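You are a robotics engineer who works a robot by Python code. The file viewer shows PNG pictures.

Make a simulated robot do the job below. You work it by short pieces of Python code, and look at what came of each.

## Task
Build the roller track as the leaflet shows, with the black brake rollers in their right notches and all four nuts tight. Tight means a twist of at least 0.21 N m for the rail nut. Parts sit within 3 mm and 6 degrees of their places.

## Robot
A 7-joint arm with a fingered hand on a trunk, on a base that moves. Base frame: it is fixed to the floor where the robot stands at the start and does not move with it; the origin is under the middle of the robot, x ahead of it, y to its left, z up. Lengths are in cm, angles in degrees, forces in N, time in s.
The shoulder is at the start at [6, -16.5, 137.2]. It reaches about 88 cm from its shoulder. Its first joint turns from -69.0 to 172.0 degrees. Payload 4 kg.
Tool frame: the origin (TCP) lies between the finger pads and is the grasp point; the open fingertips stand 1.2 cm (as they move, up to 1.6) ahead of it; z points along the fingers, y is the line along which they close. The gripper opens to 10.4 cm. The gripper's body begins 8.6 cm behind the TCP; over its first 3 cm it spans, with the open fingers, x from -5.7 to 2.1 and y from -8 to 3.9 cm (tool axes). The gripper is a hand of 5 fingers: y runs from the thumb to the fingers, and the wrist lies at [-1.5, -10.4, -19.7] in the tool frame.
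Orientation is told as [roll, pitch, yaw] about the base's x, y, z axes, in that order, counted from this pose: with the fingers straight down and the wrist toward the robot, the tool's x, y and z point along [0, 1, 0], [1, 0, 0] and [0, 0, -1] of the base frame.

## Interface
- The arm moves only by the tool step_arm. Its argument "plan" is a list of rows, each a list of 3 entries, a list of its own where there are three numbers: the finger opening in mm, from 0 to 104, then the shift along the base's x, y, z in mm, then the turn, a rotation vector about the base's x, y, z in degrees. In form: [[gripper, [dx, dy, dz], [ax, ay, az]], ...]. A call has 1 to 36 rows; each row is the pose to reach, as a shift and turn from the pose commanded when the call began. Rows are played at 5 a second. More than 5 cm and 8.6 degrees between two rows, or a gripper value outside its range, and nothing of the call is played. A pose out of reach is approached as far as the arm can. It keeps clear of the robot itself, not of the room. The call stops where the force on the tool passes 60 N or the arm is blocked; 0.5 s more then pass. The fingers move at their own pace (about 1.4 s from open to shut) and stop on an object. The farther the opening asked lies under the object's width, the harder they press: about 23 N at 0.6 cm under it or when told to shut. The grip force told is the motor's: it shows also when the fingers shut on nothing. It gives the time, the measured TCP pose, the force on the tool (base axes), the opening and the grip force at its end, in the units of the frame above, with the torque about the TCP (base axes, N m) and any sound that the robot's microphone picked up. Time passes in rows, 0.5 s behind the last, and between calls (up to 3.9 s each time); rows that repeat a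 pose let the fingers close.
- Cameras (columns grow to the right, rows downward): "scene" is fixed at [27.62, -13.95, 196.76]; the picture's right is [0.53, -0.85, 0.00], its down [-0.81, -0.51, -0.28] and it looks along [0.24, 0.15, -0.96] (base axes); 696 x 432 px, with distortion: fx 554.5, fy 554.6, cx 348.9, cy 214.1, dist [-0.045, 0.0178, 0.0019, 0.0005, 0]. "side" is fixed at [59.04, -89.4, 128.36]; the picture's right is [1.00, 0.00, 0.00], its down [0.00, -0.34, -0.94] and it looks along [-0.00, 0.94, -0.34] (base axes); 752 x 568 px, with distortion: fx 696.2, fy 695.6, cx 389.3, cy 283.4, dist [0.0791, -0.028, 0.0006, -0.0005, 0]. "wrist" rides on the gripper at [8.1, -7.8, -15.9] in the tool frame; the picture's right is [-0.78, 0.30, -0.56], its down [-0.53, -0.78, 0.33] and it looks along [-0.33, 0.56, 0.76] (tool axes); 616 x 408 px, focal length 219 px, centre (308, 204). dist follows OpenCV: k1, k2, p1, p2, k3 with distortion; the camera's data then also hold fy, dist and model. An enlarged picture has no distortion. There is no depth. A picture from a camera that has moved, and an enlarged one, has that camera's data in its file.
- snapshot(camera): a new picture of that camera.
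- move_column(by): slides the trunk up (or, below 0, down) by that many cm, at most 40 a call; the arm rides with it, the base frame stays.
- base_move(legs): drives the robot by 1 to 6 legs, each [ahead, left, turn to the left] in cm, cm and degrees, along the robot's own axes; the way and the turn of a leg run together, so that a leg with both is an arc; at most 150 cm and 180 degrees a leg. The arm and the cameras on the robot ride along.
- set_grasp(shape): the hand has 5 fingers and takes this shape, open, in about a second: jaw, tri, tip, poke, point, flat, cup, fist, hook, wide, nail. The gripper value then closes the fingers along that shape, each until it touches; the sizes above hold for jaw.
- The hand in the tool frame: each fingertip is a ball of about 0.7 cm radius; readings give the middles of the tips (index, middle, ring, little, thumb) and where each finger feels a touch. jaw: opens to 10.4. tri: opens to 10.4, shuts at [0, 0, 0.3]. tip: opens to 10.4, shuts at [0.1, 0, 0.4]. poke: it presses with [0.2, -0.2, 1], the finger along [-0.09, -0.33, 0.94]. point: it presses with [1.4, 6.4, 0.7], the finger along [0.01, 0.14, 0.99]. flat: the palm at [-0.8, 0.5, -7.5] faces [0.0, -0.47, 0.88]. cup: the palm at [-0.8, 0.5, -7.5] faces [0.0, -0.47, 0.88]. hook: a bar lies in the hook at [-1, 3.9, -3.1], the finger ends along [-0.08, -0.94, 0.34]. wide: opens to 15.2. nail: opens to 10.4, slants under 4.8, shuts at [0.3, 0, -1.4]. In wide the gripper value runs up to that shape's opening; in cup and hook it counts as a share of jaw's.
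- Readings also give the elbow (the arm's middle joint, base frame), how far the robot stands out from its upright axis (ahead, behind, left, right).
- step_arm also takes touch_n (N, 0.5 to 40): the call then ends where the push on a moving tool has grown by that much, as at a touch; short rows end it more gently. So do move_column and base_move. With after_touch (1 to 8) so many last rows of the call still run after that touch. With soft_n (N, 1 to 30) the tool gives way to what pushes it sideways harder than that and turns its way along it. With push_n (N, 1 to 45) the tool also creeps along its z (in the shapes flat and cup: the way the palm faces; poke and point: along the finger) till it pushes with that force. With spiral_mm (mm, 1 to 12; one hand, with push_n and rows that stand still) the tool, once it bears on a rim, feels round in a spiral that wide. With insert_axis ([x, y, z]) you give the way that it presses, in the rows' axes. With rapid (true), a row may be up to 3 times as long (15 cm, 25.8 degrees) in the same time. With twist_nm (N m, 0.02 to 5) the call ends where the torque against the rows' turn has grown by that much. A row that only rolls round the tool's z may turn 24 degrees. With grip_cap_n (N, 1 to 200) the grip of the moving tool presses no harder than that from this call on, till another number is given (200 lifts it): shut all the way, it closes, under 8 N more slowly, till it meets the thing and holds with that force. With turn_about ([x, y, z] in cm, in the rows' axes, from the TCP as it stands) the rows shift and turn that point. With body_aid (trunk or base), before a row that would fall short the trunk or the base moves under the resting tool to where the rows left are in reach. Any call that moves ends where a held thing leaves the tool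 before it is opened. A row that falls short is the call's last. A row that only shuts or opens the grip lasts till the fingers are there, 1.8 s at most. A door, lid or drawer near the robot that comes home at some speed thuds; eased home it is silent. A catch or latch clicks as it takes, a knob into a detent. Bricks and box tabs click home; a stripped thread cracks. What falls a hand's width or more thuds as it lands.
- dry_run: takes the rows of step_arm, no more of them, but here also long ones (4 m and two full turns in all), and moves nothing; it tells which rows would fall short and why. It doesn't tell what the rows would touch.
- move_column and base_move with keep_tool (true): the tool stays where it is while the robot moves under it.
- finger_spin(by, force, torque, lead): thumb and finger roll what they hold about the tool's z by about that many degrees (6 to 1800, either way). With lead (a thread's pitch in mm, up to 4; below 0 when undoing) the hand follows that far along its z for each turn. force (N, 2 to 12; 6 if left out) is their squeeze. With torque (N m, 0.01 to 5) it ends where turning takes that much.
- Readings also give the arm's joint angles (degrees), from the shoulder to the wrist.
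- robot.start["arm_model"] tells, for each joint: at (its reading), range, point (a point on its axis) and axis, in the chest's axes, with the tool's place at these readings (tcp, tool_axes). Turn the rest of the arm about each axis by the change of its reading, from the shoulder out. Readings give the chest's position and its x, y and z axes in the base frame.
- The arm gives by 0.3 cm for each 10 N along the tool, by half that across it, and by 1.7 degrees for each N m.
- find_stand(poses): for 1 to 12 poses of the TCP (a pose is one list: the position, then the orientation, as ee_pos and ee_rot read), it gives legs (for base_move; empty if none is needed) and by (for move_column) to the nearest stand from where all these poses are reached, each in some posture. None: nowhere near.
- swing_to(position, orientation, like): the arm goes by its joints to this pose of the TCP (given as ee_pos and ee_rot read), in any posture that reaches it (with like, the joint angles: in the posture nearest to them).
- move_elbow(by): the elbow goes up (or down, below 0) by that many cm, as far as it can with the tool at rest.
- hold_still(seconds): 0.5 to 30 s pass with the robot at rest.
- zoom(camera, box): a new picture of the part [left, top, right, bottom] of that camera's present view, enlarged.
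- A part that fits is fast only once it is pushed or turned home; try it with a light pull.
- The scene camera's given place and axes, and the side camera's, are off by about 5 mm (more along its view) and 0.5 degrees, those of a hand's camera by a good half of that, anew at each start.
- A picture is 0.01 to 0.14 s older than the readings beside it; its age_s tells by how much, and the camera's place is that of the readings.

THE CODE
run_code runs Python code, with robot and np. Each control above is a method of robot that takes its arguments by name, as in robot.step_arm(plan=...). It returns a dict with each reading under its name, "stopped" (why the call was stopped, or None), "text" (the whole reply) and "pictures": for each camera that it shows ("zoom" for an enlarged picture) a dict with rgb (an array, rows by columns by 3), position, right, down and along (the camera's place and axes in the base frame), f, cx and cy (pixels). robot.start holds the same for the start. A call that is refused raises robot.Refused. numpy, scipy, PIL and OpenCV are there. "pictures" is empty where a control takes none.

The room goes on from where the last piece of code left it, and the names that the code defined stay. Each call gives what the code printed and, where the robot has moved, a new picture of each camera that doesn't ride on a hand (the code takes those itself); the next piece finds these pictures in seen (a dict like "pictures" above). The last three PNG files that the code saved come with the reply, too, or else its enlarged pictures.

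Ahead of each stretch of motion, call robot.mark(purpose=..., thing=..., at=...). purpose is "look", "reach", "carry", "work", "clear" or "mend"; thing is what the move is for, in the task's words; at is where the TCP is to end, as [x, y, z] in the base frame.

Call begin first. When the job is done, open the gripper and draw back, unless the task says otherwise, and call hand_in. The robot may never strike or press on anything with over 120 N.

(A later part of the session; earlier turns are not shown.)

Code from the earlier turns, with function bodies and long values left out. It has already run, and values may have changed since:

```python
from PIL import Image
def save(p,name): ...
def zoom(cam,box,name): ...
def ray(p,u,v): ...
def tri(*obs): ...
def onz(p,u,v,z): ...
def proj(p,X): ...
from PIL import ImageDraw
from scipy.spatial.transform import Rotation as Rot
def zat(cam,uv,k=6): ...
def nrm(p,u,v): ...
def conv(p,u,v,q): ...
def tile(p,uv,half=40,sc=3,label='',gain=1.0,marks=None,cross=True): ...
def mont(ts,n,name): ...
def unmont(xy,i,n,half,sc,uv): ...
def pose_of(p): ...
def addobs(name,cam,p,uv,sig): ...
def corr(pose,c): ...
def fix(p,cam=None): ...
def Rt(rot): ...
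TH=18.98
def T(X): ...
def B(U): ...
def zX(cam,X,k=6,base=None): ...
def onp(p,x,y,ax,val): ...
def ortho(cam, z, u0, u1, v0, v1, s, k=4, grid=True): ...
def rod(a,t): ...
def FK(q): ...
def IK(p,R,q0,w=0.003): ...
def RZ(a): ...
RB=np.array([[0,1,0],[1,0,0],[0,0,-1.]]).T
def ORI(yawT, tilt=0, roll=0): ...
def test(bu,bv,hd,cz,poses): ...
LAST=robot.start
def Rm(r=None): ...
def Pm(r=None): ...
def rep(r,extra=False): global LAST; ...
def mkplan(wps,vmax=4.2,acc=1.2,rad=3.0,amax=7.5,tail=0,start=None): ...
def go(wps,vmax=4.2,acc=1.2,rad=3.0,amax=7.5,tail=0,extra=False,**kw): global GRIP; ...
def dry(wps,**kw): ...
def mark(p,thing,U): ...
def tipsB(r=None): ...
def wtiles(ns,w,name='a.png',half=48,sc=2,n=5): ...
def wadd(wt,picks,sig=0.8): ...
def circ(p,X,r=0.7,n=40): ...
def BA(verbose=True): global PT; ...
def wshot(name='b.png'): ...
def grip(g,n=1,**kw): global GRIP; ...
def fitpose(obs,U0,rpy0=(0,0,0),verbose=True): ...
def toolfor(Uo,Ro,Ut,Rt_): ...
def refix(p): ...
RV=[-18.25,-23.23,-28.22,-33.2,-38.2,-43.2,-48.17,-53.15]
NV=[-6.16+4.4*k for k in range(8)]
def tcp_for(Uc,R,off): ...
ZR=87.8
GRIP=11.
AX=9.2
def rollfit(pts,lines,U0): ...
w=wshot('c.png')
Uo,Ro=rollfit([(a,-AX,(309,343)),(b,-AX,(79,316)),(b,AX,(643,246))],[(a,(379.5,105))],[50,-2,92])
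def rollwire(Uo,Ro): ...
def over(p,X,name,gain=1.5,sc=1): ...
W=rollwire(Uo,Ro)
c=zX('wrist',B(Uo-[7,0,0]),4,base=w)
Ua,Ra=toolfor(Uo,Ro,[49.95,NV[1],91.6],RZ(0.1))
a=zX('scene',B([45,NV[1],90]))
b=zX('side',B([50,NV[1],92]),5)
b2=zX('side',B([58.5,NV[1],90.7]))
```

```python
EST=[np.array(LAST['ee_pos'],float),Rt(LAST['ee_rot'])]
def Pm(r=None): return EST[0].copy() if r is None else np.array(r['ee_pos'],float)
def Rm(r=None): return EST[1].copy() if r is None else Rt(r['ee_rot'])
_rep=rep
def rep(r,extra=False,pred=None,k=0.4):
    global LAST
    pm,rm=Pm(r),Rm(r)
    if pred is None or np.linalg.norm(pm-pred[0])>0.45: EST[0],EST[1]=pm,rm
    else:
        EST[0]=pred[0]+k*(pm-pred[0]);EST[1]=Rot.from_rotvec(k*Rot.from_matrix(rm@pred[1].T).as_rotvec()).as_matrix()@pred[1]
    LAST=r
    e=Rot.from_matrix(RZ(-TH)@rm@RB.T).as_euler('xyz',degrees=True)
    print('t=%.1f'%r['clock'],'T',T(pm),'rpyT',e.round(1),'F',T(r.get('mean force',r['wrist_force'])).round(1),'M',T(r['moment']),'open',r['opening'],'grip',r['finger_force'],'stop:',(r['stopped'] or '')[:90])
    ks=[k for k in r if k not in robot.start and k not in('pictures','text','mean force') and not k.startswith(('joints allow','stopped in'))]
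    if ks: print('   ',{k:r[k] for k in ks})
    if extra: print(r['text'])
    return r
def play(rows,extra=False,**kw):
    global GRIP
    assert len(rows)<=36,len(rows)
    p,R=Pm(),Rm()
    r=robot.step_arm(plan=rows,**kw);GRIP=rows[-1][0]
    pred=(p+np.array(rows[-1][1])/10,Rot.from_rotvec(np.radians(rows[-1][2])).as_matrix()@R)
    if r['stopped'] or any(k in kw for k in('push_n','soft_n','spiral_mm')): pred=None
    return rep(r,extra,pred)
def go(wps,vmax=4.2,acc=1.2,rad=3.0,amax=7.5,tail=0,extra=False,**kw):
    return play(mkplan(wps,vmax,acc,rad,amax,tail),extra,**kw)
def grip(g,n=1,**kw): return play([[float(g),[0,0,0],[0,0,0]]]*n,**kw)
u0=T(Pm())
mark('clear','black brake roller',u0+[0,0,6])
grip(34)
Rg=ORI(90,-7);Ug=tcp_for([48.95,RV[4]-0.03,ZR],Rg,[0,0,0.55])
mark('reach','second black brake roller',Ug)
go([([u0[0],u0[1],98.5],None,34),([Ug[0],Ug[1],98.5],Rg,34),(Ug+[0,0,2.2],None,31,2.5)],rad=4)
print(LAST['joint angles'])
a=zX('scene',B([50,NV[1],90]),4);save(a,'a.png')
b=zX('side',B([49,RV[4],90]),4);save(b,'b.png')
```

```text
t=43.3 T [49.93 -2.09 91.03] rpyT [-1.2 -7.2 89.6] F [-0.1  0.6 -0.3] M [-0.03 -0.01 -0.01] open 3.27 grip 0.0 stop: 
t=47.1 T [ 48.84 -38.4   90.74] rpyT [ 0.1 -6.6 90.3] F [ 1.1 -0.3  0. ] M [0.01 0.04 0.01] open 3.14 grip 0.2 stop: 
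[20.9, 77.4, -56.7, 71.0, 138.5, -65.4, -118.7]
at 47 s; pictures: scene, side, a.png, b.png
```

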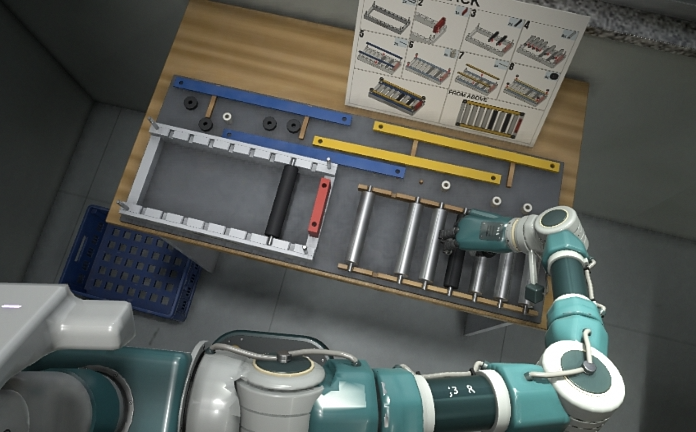

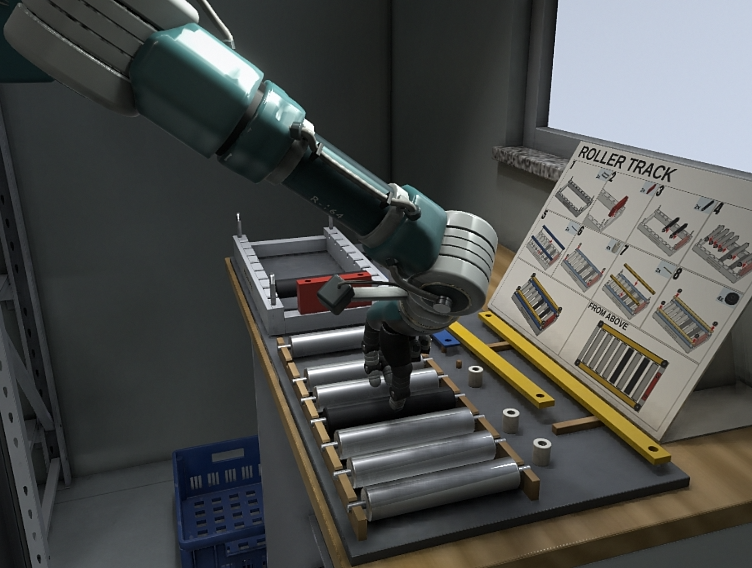

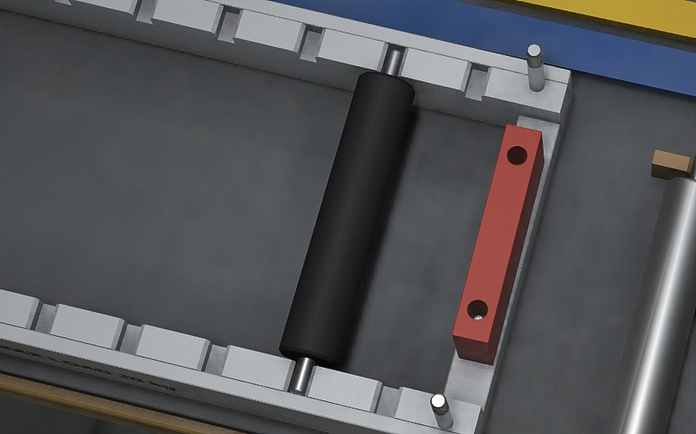

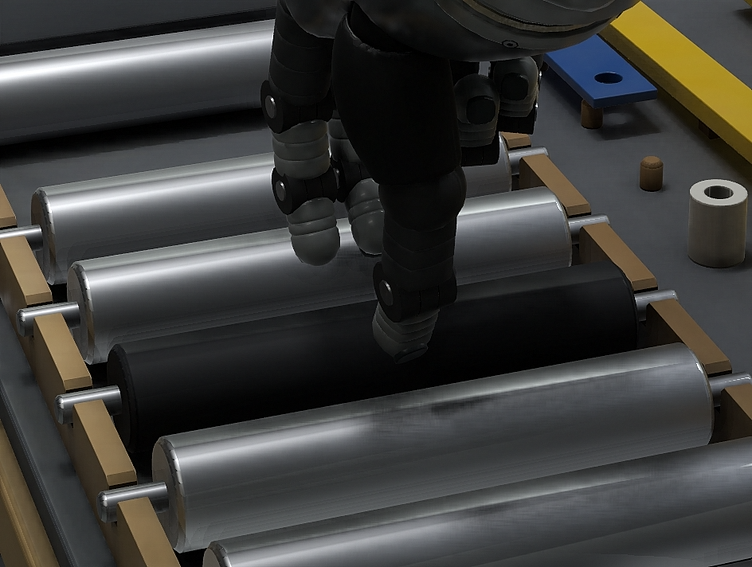

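```python
def pick_roller(i,tilt=-7,dz=0.55,op=31):
    Rg=ORI(90,tilt);Ug=tcp_for([49.0,RV[i]-0.03,ZR],Rg,[0,0,dz])
    go([(Ug,Rg,op,0.6)],touch_n=6)
    if LAST['stopped'] and T(Pm())[2]>Ug[2]+0.2: return False
    grip(15,2,grip_cap_n=16)
    return LAST['finger_force']>12 and LAST['opening']>2.3
def carry_roller(k,tilt=-7,z=91.9,dv=0,what='roller'):
    u0=T(Pm());R=ORI(89.6,tilt);Ua=tcp_for([49.95,NV[k]+dv,z],R,[-0.05,0.12,0.48])
    mark('carry',what,Ua-[0,0,z-90])
    go([(u0+[0,0,2.0],None,None,1.0),([u0[0],u0[1],98.6],None,None),([Ua[0],Ua[1],98.6],R,None),(Ua,None,None,2.5)],rad=3.5,tail=1)
def look_roller(k,z=91.9):
    global a,b
    a=zX('scene',B([45,NV[k],z]));b=zX('side',B([50,NV[k],z]),5)
    Ue=T(Pm()+Rm()@[-0.05,0.12,0.48]);d=T(Rm()@[-1,0,0])
    global LK
    LK=[(a,proj(a,B(Ue-AX*d))),(a,proj(a,B(Ue-3.5*d))),(b,proj(b,B(Ue-AX*d))),(b,proj(b,B(Ue+AX*d)))]
    mont([tile(p,uv,60,2.5,str(i),1.5) for i,(p,uv) in enumerate(LK)],4,'a.png');save(b,'b.png')
def fit_roller(pk):
    q=[unmont(xy,i,4,60,2.5,LK[i][1]) if xy is not None else None for i,xy in enumerate(pk)]
    pts=[(p,s,uv) for p,s,uv in((a,-AX,q[0]),(b,-AX,q[2]),(b,AX,q[3])) if uv is not None]
    return rollfit(pts,[(a,q[1])],T(Pm()))
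if pick_roller(4):
    carry_roller(3,what='second black brake roller');look_roller(3)
```

```text
t=48.5 T [ 49.06 -38.37  88.42] rpyT [-0.1 -6.8 89.7] F [ 1.3 -0.3  3.8] M [0.01 0.01 0.  ] open 3.07 grip 0.1 stop: 
    {'touch': [None, [-0.9, 4.15, -0.04], None, None, [-0.08, -3.63, -0.63]]}
t=49.8 T [ 49.04 -38.35  88.32] rpyT [ 0.  -6.8 89.8] F [-0.   0.6  2.3] M [ 0.03 -0.02  0.01] open 2.48 grip 16.1 stop: 
    {'touch': [[0.79, 1.46, 0.54], [-0.87, 1.48, 0.34], None, None, [-0.04, -1.55, 0.41]]}
t=54.2 T [49.9   6.87 92.4 ] rpyT [ 0.2 -7.  89.9] F [ 0.5  0.2 -1.8] M [-0.01 -0.02  0.01] open 2.16 grip 15.5 stop: 
    {'touch': [[0.83, 1.39, 0.49], [-0.85, 1.4, 0.55], None, None, [0.06, -1.46, 0.5]]}
at 54 s; pictures: scene, side, a.png, b.png
```

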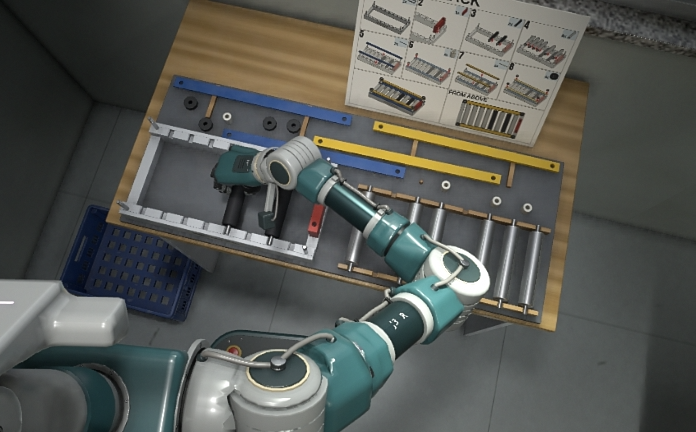

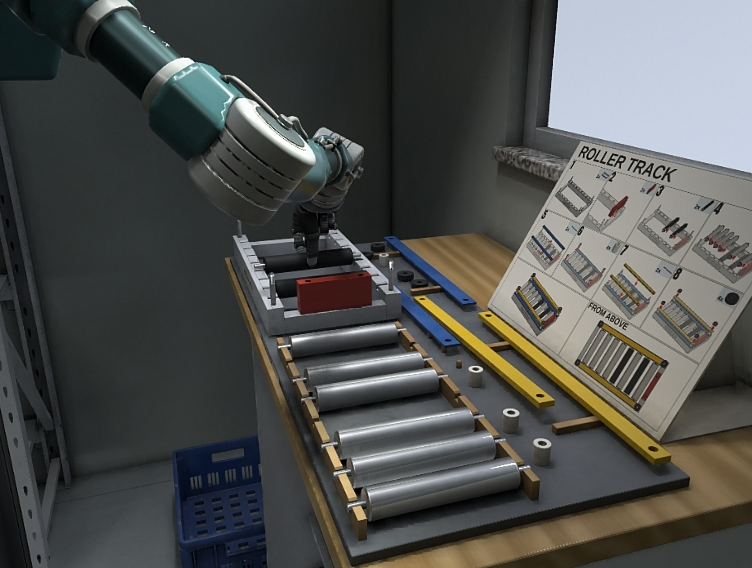

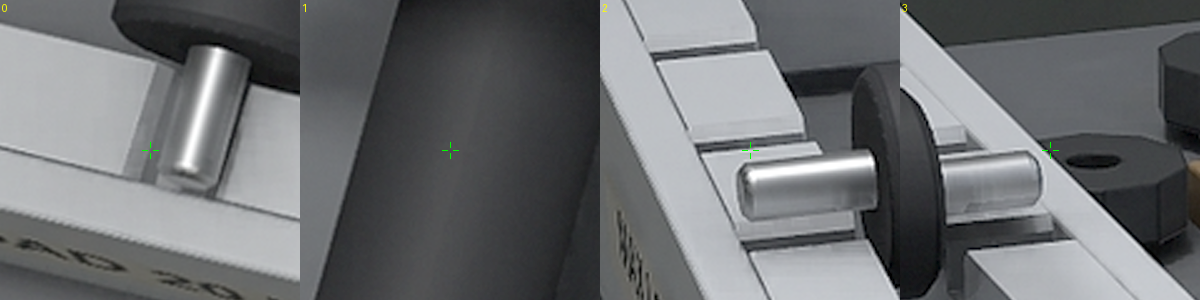

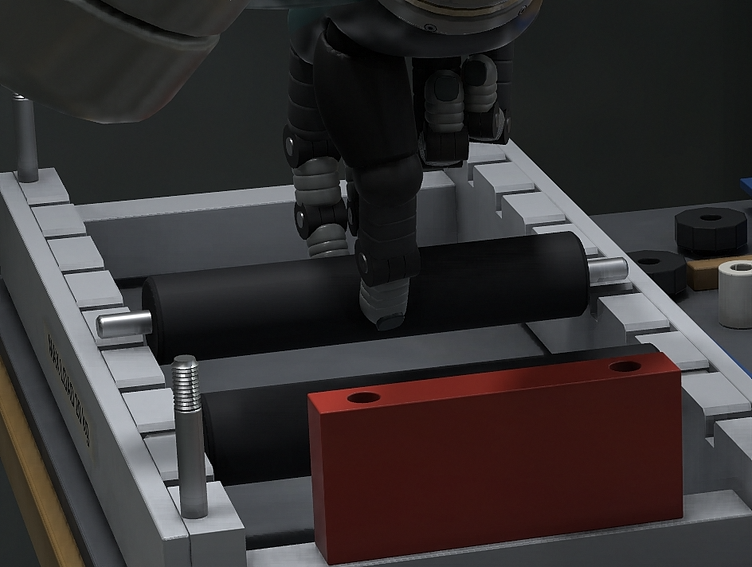

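```python
Uo,Ro=fit_roller([(188,176),(470,150),(746,194),(1036,177)])
def seat(k,Uo,Ro,zend=89.9,dv=0,tn=3.5):
    z1=min(Uo[2]-0.1,91.5)
    Ua,Ra=toolfor(Uo,Ro,[49.95,NV[k]+dv,z1],RZ(0.05))
    go([(Ua,Ra,None,0.5),(Ua-[0,0,z1-zend],None,None,0.5)],rad=0.2,touch_n=tn)
    zc=(T(Pm())-Ua)[2]+z1;print('roller centre z about',zc);return zc
zc=seat(3,Uo,Ro)
a=zX('scene',B([45,NV[3],90]));save(a,'a.png')
b=zX('side',B([50,NV[3],92]),5);save(b,'b.png')
```

```text
roller [49.82  7.02 91.43] yaw 2.25 rise -0.15 res 0.039 in tool [0.08 0.04 0.96]
t=56.2 T [49.96  6.94 91.23] rpyT [-0.  -6.8 87.7] F [-0.4 -0.3 -0.4] M [0.   0.   0.04] open 2.2 grip 16.9 stop: stopped in row 6: the force on the tool changed by as much as was asked; the commanded pos
    {'touch': [[0.86, 1.37, 0.54], [-0.83, 1.38, 0.48], None, None, [0.06, -1.42, 0.58]]}
roller centre z about 90.28520163936858
at 56 s; pictures: scene, side, a.png, b.png
```

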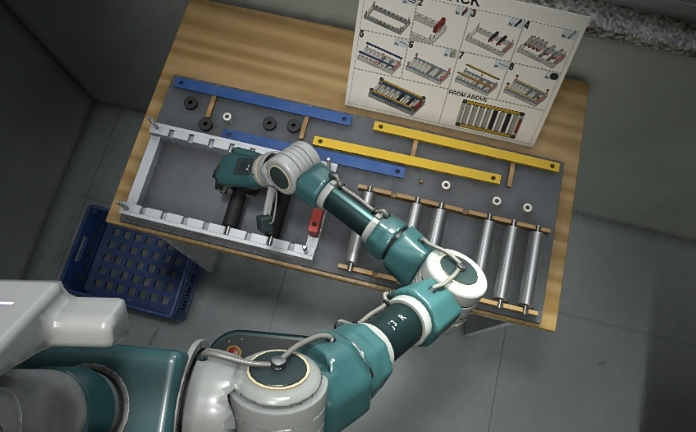

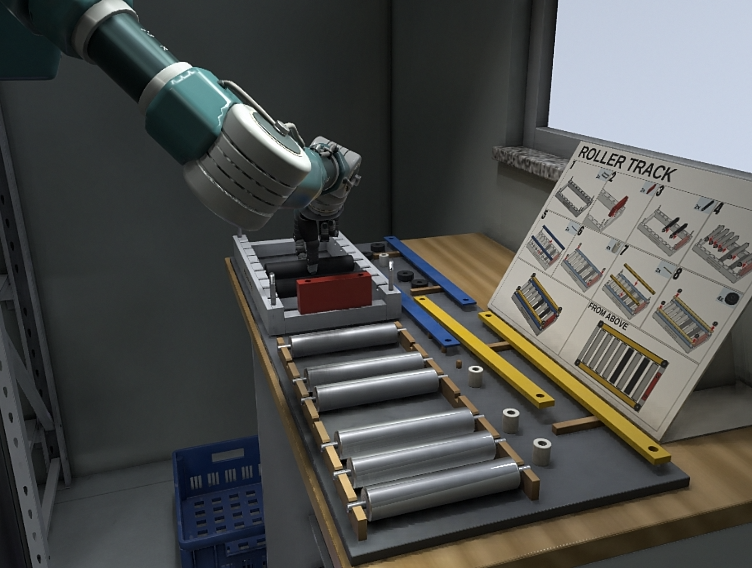

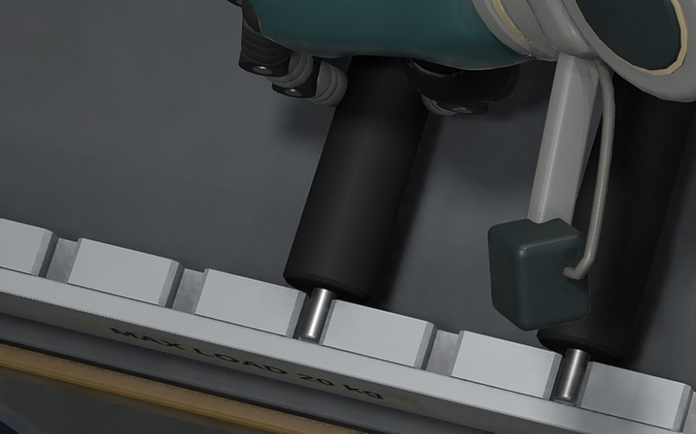

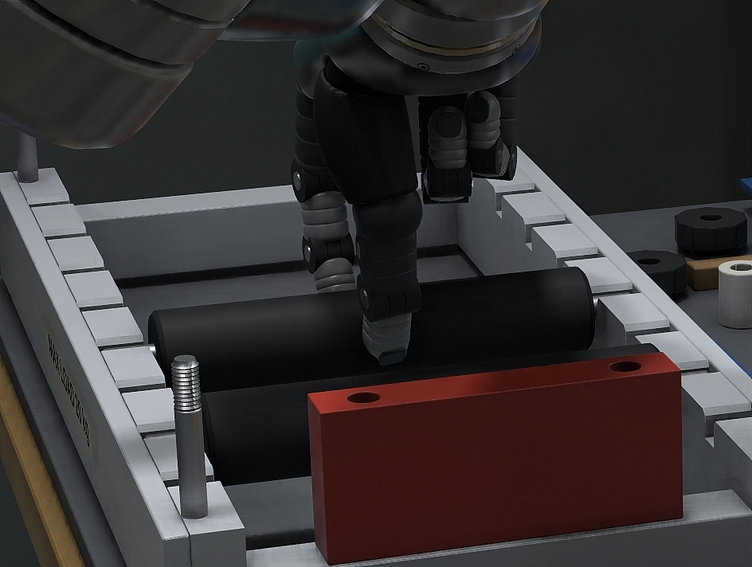

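```python
def release_and_goto(i,tilt,dz,op=36,rel=33,what='roller',up=None):
    u0=T(Pm());mark('clear',what,u0+[0,0,6])
    grip(rel)
    Rg=ORI(90,tilt);Ug=tcp_for([49.0,RV[i]-0.03,ZR],Rg,[0,0,dz])
    mark('reach','silver roller',Ug)
    go([(u0+[0,0,2],None,rel,1.5),([u0[0],u0[1],98.0],None,rel),([Ug[0],Ug[1],98.0],Rg,op),(Ug+[0,0,1.5],None,op,2.5)],rad=4)
release_and_goto(0,0,0.35,what='second black brake roller')
a=zX('scene',B([50,4,90]),3.5);save(a,'c.png')
if pick_roller(0,0,0.35,36):
    u0=T(Pm());R=ORI(89.6,20);Ua=tcp_for([49.95,NV[0]+0.6,94.6],R,[0,0.05,0.4])
    mark('carry','silver roller for notch 1',Ua-[0,0,2.2])
    go([(u0+[0,0,2.0],None,None,1.0),([u0[0],u0[1],98.6],None,None),([Ua[0],Ua[1]+0.3,98.6],R,None),(Ua,None,None,2.0)],rad=3,tail=1)
    look_roller(0,94.6);w=wshot('d.png')
```

```text
t=57.7 T [49.95  6.93 91.19] rpyT [-0.  -6.8 87.7] F [-0.2 -0.4  0.4] M [-0.01  0.   -0.04] open 3.3 grip 0.1 stop: 
t=61.2 T [ 48.86 -18.25  89.55] rpyT [-0.2 -0.4 89.5] F [ 1.1 -0.6  0.1] M [-0.01 -0.02 -0.02] open 3.44 grip 0.1 stop: 
t=62.3 T [ 49.04 -18.31  88.11] rpyT [-0.3  0.1 90. ] F [ 0.1 -0.6 -0.1] M [0.03 0.01 0.02] open 3.44 grip 0.0 stop: 
t=63.8 T [ 48.95 -18.33  88.12] rpyT [-0.3  0.  90. ] F [ 0.3  0.7 -0. ] M [ 0.02  0.02 -0.02] open 2.53 grip 16.2 stop: 
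    {'touch': [[0.9, 1.54, 0.29], [-0.88, 1.47, 0.34], None, None, [-0.02, -1.52, 0.2]]}
t=66.9 T [50.02 -5.3  94.89] rpyT [ 0.2 19.8 89.8] F [ 0.8  0.4 -2.7] M [ 0.01 -0.    0.  ] open 2.51 grip 16.0 stop: 
    {'touch': [[0.92, 1.39, 0.34], [-0.83, 1.53, 0.23], None, None, [0.0, -1.52, 0.18]]}
at 67 s; pictures: scene, side, a.png, b.png, d.png
```

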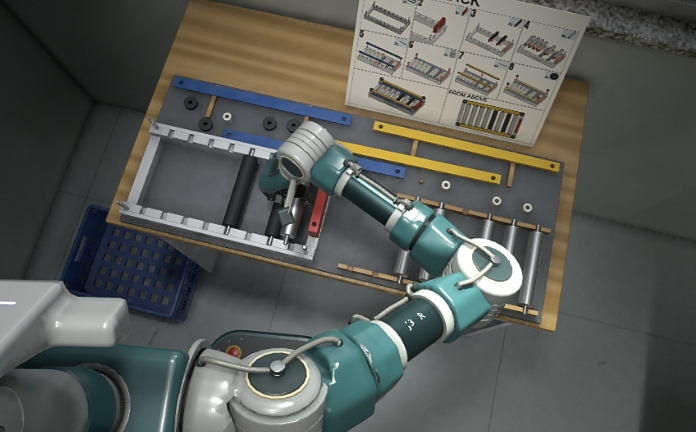

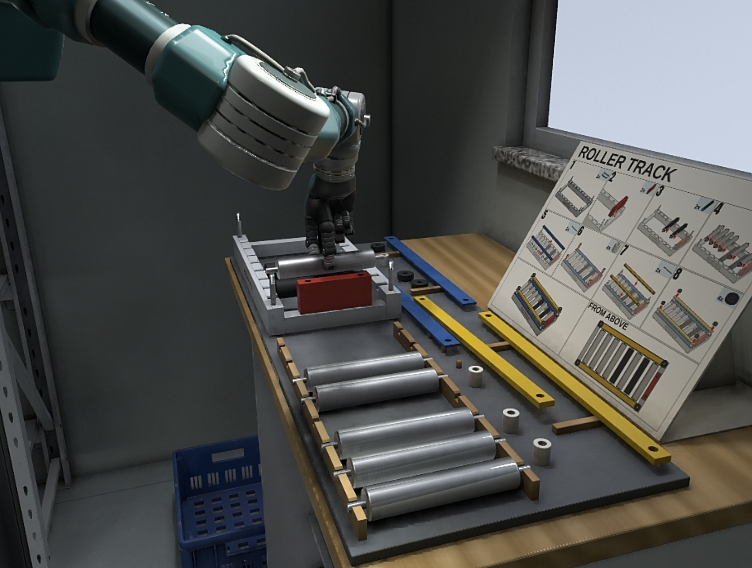

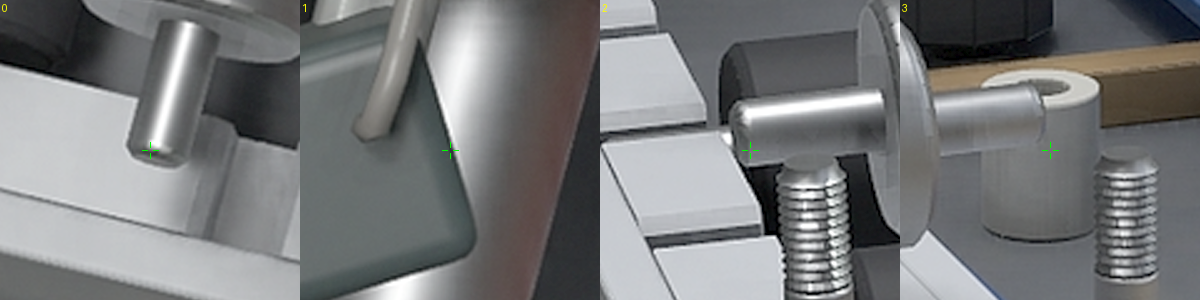

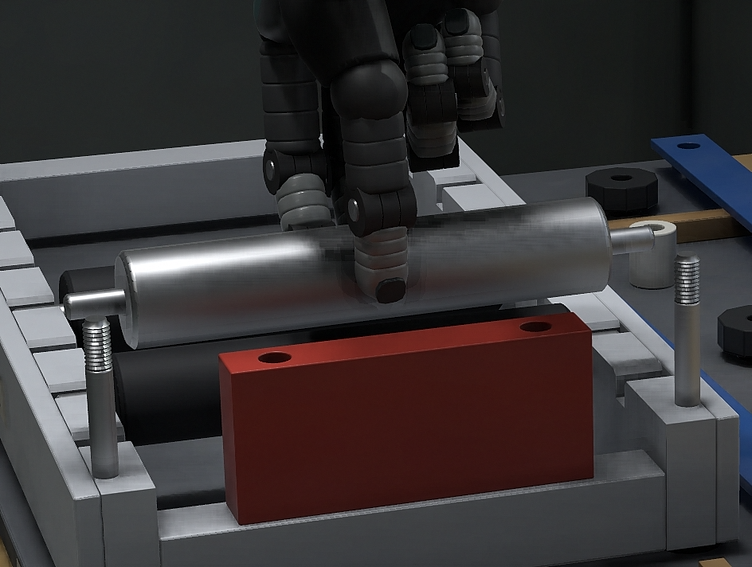

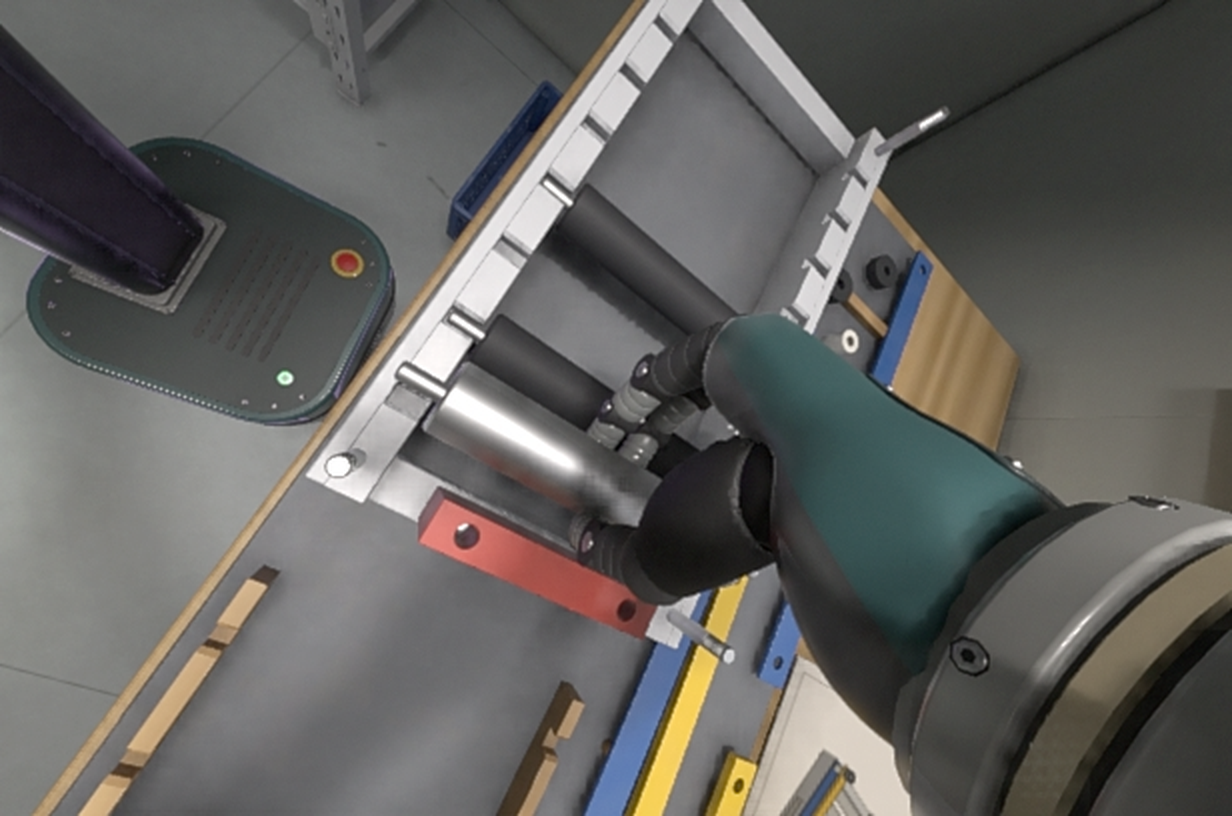

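```python
Uo,Ro=fit_roller([(154,156),(445.5,150),(739,132),(1041,112)])
W=rollwire(Uo,Ro)
t_=np.linspace(-7.5,7.5,80)
def sil(p,Uo,Ro):
    d=B(Ro[:,0]);n=np.cross(d,B(Uo)-p['position']);n/=np.linalg.norm(n)
    return np.vstack([B(Uo)+np.outer(t_,d)+s*1.5*n for s in(-1,1)])
over(a,np.vstack([W,sil(a,Uo,Ro)]),'a.png',sc=2)
st_=zX('scene',B([48,-9.6,93.8]));save(st_,'b.png')
print(LAST['fingertips'])
```

```text
roller [49.92 -5.44 94.83] yaw 0.29 rise 0.58 res 0.03 in tool [0.06 0.   0.12]
[[0.84, 1.86, 0.44], [-0.88, 1.9, 0.33], [-2.43, -0.53, -6.44], [-3.71, -0.64, -7.03], [0.03, -1.99, 0.24]]
at 67 s; pictures: a.png, b.png
```

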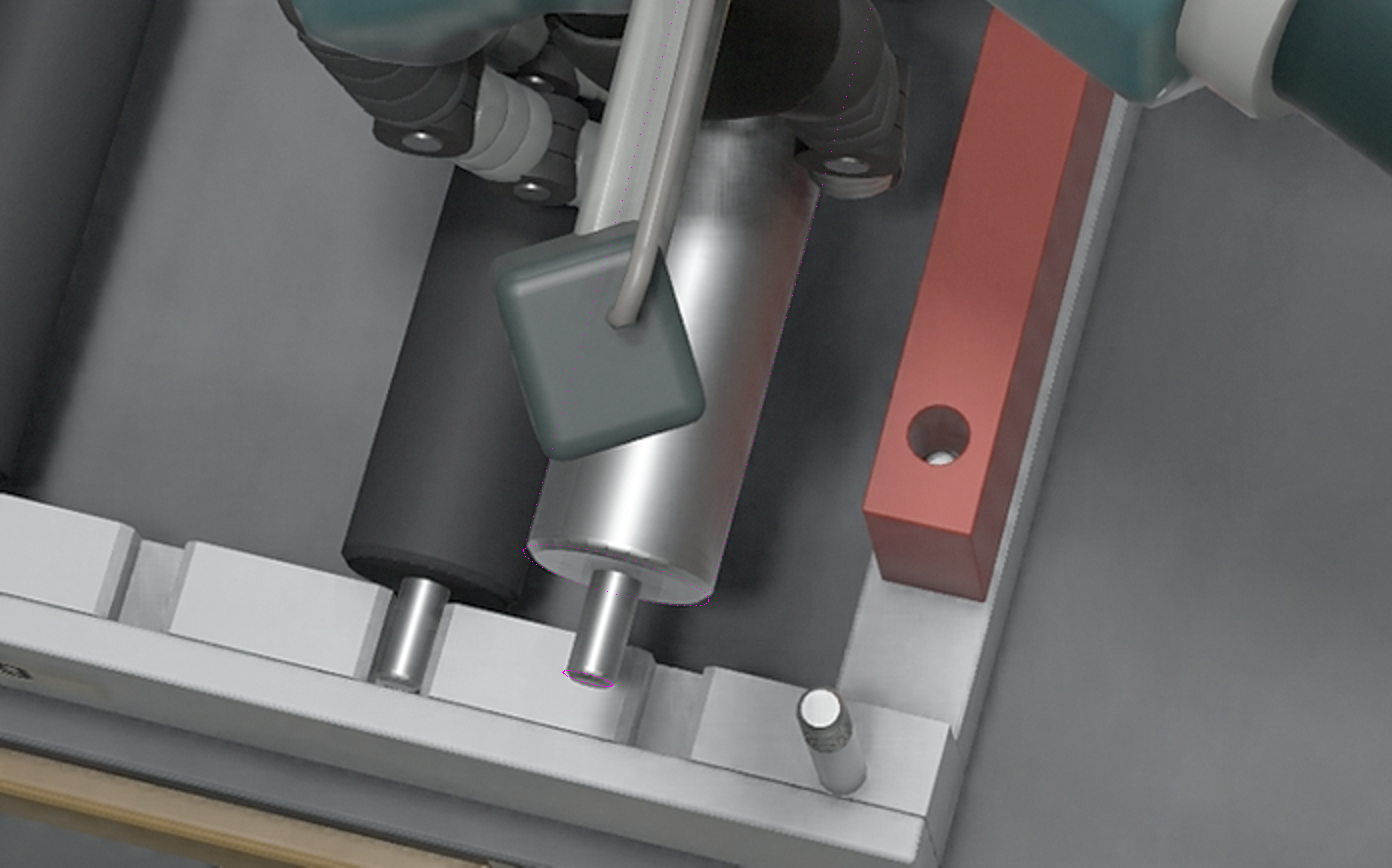

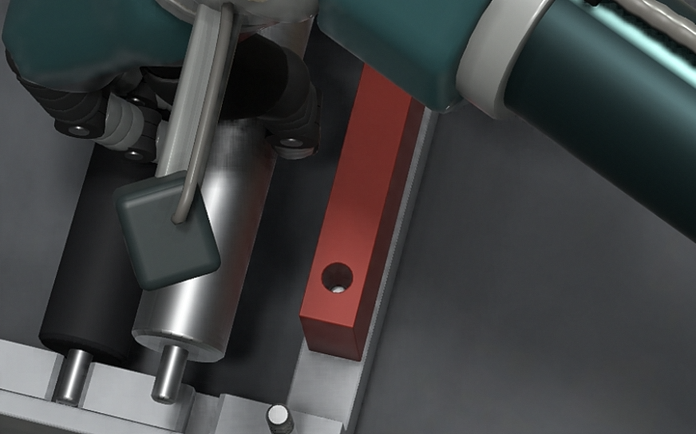

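```python
print('stop face',onp(a,432.5,256,2,93.8),onp(a,496,5,2,93.8))
Ua,Ra=toolfor(Uo,Ro,[49.95,NV[0]+0.33,94.3],RZ(0.05))
go([(Ua,Ra,None,0.5),(Ua-[0,0,2.3],None,None,0.5)],rad=0.2,touch_n=2.5)
print('centre z',(T(Pm())-Ua)[2]+94.3)
look_roller(0,92.5)
st_=zX('scene',B([47,-6,92.5]));save(st_,'b.png')
```

```text
stop face [44.56 -8.9  93.8 ] [53.19 -8.72 93.8 ]
t=68.8 T [50.06 -5.8  92.88] rpyT [ 0.6 19.8 89.5] F [-0.9 -0.3 -0.9] M [0.02 0.   0.03] open 2.42 grip 16.0 stop: stopped in row 7: the force on the tool changed by as much as was asked; the commanded pos
    {'touch': [[0.96, 1.39, 0.25], [-0.97, 1.35, 0.18], None, None, [0.11, -1.57, 0.17]]}
centre z 92.76374849878455
at 69 s; pictures: scene, side, a.png, b.png
```

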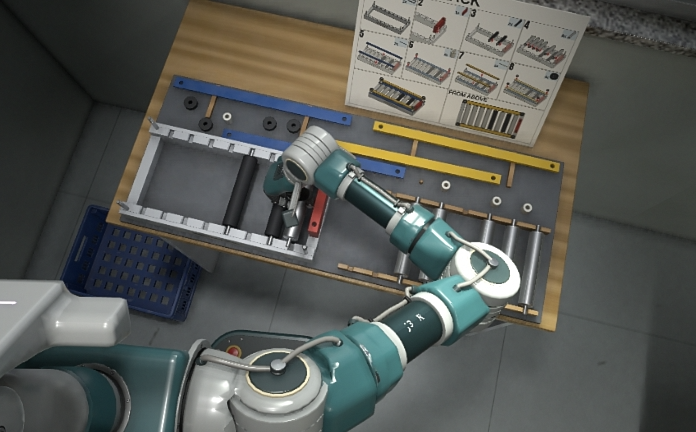

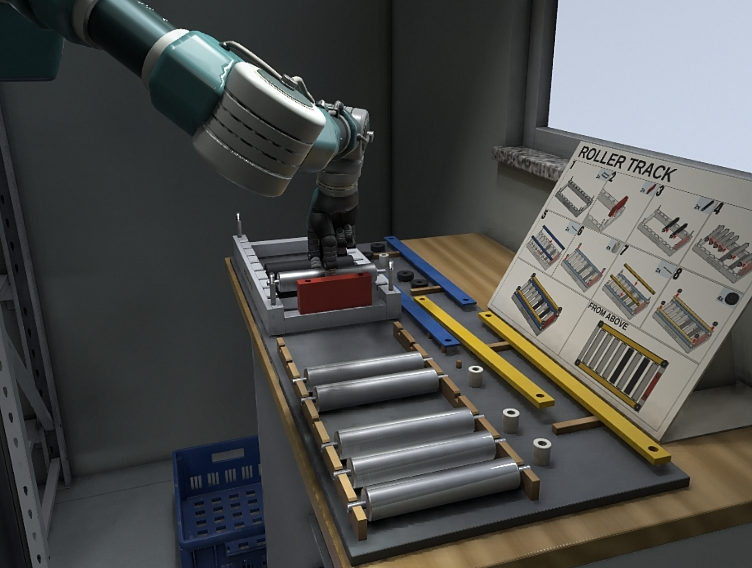

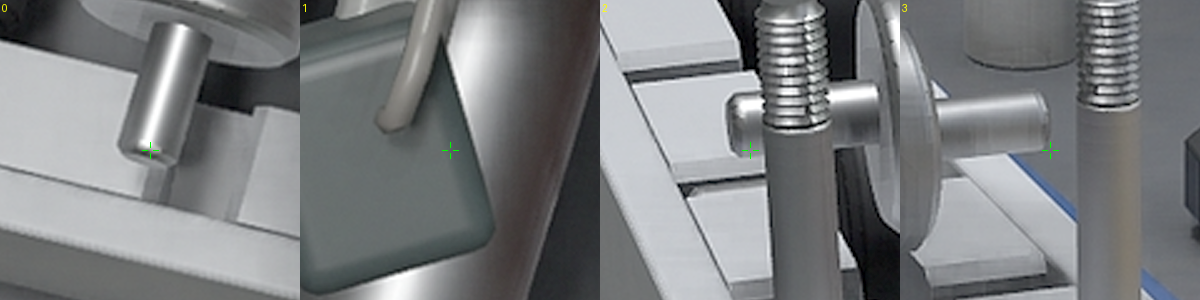

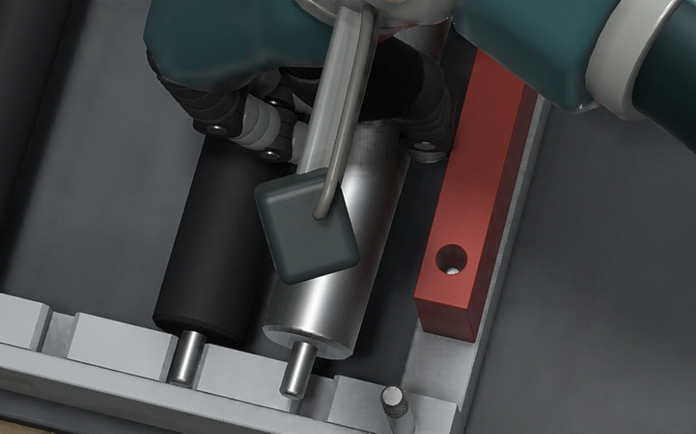

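```python
Uo,Ro=fit_roller([(146,153),(452,150),(735,125),(1047,121)])
print(Uo+Ro@[-8.5,0,0],Uo+Ro@[8.5,0,0],NV[0])
W=rollwire(Uo,Ro);over(a,np.vstack([W,sil(a,Uo,Ro)]),'a.png',sc=2)
```

```text
roller [49.97 -5.99 92.81] yaw -1.52 rise -0.10 res 0.026 in tool [ 0.09 -0.16  0.14]
[41.47 -5.76 92.82] [58.46 -6.21 92.79] -6.16
at 69 s; pictures: a.png
```

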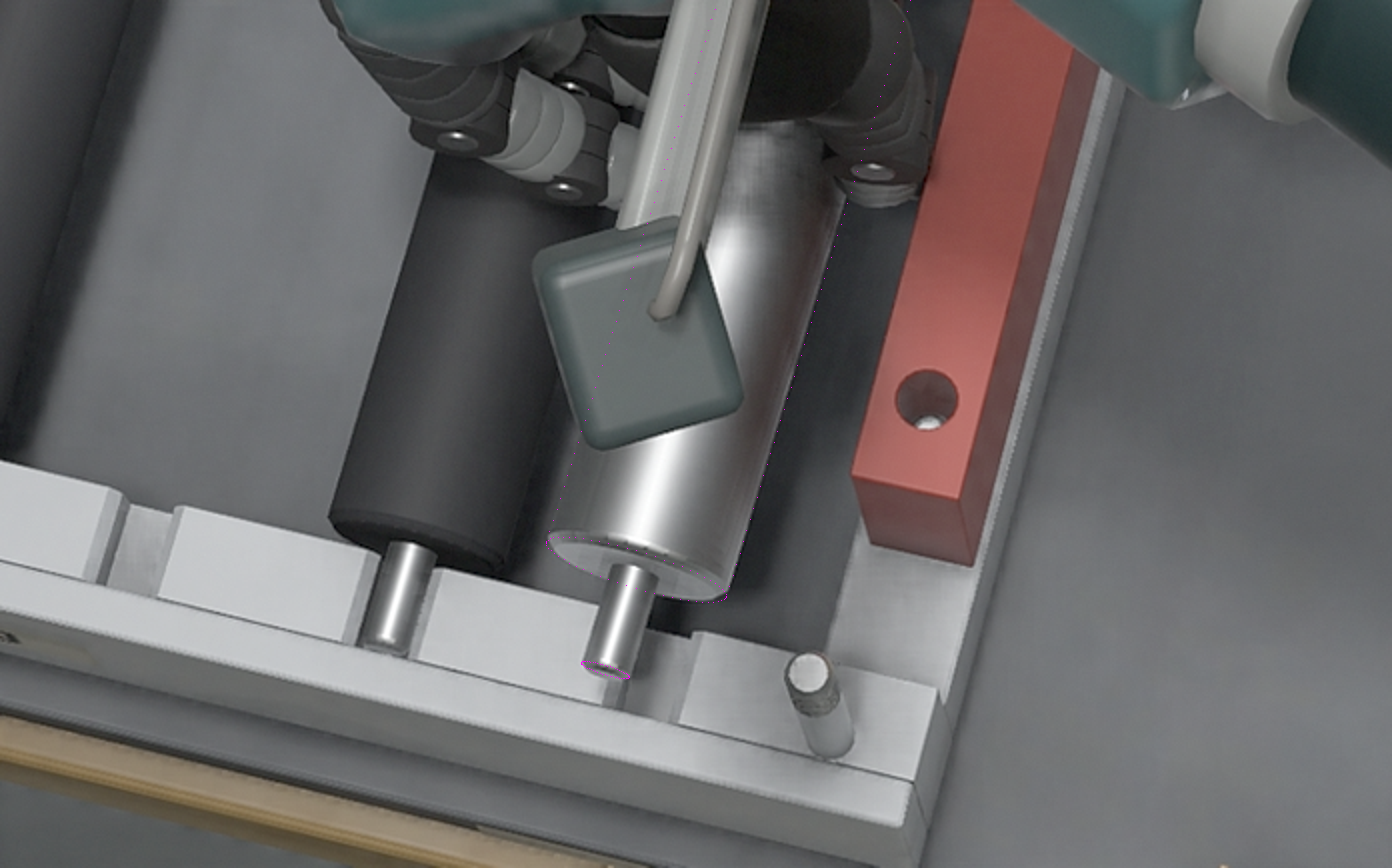

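```python
Ua,Ra=toolfor(Uo,Ro,[49.95,NV[0]+0.25,92.85],RZ(-0.2))
rows=mkplan([(Ua,Ra,None,0.5)],tail=1)
rows+=[[31.,rows[-1][1],rows[-1][2]]]*4
play(rows)
st_=zX('scene',B([46,-6,91]));save(st_,'a.png')
b=zX('side',B([50,-6,92]),5);save(b,'b.png')
```

```text
t=70.9 T [50.09 -5.72 93.11] rpyT [ 0.8 19.5 90.9] F [-0.  -0.7  1.3] M [ 0.1  -0.04  0.02] open 3.13 grip 0.0 stop: 
    {'touch': [None, [-0.81, 3.87, 0.02], None, None, [0.46, -3.12, 0.47]]}
at 71 s; pictures: scene, side, a.png, b.png
```

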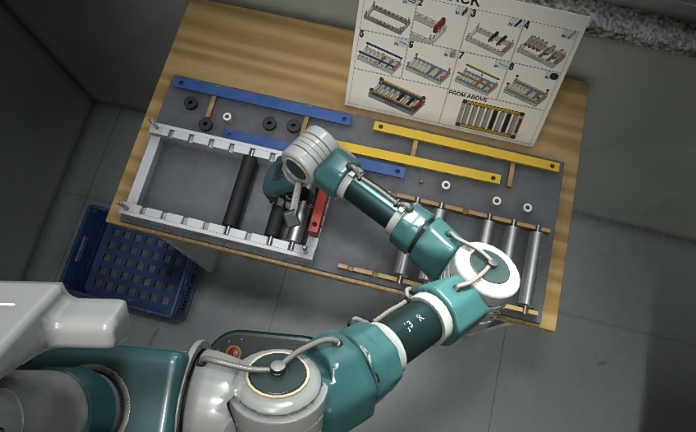

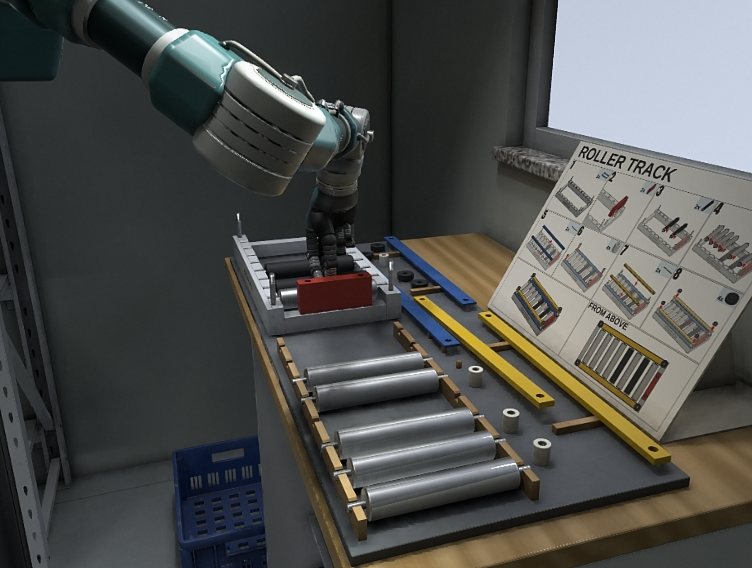

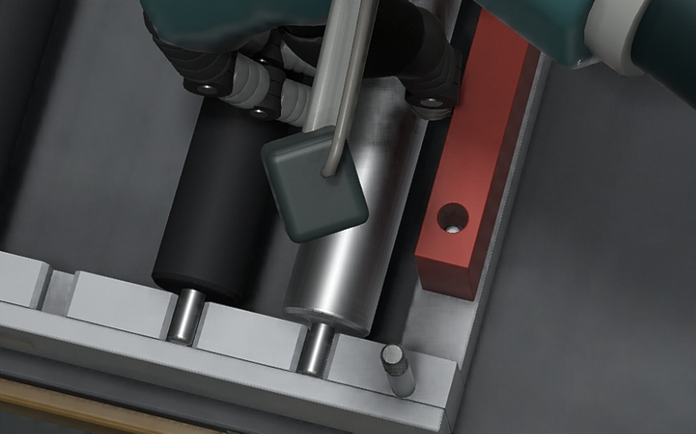

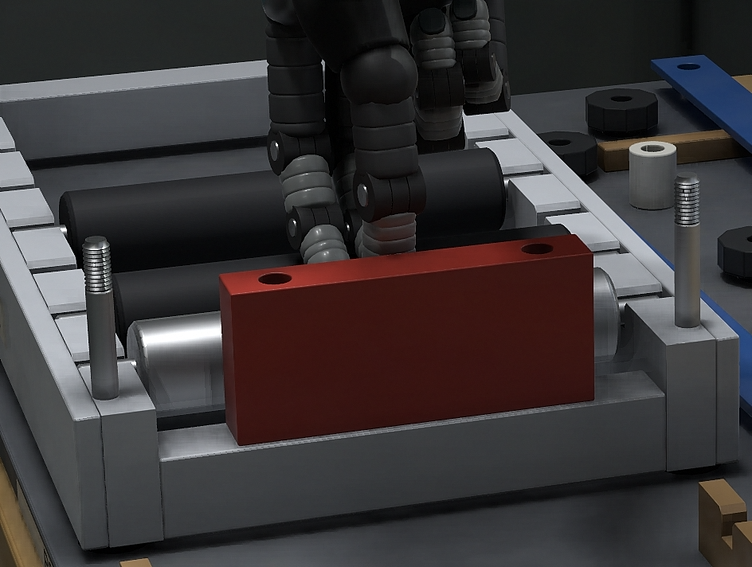

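```python
def goto_roller(i,tilt,dz,op=34,first=(0,0,2),what='silver roller',zt=98.0):
    u0=T(Pm())
    Rg=ORI(90,tilt);Ug=tcp_for([49.0,RV[i]-0.03,ZR],Rg,[0,0,dz])
    mark('reach',what,Ug)
    go([(u0+first,None,None,1.2),([u0[0]+first[0],u0[1]+first[1],zt],None,None),([Ug[0],Ug[1],zt],Rg,op),(Ug+[0,0,1.5],None,op,2.5)],rad=4)
def carry_roller(k,tilt,z=91.9,what='silver roller'):
    u0=T(Pm());R=ORI(89.7,tilt);Ua=tcp_for([49.95,NV[k],z],R,[0.05,0.03,0.2])
    mark('carry',what,Ua-[0,0,z-90.3])
    go([(u0+[0,0,2.0],None,None,1.0),([u0[0],u0[1],98.6],None,None),([Ua[0],Ua[1],98.6],R,None),(Ua,None,None,2.5)],rad=3.5,tail=1)
def look_roller(k,z=91.9):
    global a,b,LK
    a=zX('scene',B([45,NV[k],z]));b=zX('side',B([50,NV[k],z]),5)
    Ue=T(Pm()+Rm()@[0.05,0.03,0.2]);d=T(Rm()@[-1,0,0])
    LK=[(a,proj(a,B(Ue-AX*d))),(a,proj(a,B(Ue-2.8*d))),(b,proj(b,B(Ue-AX*d))),(b,proj(b,B(Ue+AX*d)))]
    mont([tile(p,uv,60,2.5,str(i),1.5) for i,(p,uv) in enumerate(LK)],4,'a.png');save(b,'b.png')
goto_roller(2,4,0.4,first=(0,0.5,2))
a=zX('scene',B([50,0,90]),3.5);save(a,'c.png')
if pick_roller(2,4,0.4,34):
    carry_roller(2,-4,92.1);look_roller(2,92.1)
```

```text
t=74.3 T [ 49.04 -28.3   89.48] rpyT [-0.1  4.2 89.9] F [ 0.2 -0.4 -0.9] M [-0.03  0.01 -0.02] open 3.33 grip 0.1 stop: 
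t=75.2 T [ 48.97 -28.35  88.27] rpyT [ 0.2  4.2 89.9] F [-0.6 -0.2 -0.4] M [ 0.01  0.01 -0.03] open 3.33 grip 0.2 stop: 
t=76.5 T [ 48.98 -28.38  88.25] rpyT [ 0.1  4.2 89.9] F [ 0.1  0.1 -0.2] M [-0.03 -0.01 -0.01] open 2.59 grip 16.2 stop: 
    {'touch': [[0.77, 1.4, 0.35], [-0.9, 1.42, 0.42], None, None, [0.01, -1.61, 0.19]]}
t=80.5 T [49.98  2.68 92.22] rpyT [ 0.2 -4.1 89.7] F [ 1.   0.3 -3. ] M [-0.01  0.01  0.02] open 2.53 grip 15.8 stop: 
    {'touch': [[0.9, 1.39, 0.4], [-0.87, 1.42, 0.44], None, None, [-0.06, -1.49, 0.17]]}
at 81 s; pictures: scene, side, c.png, a.png, b.png
```

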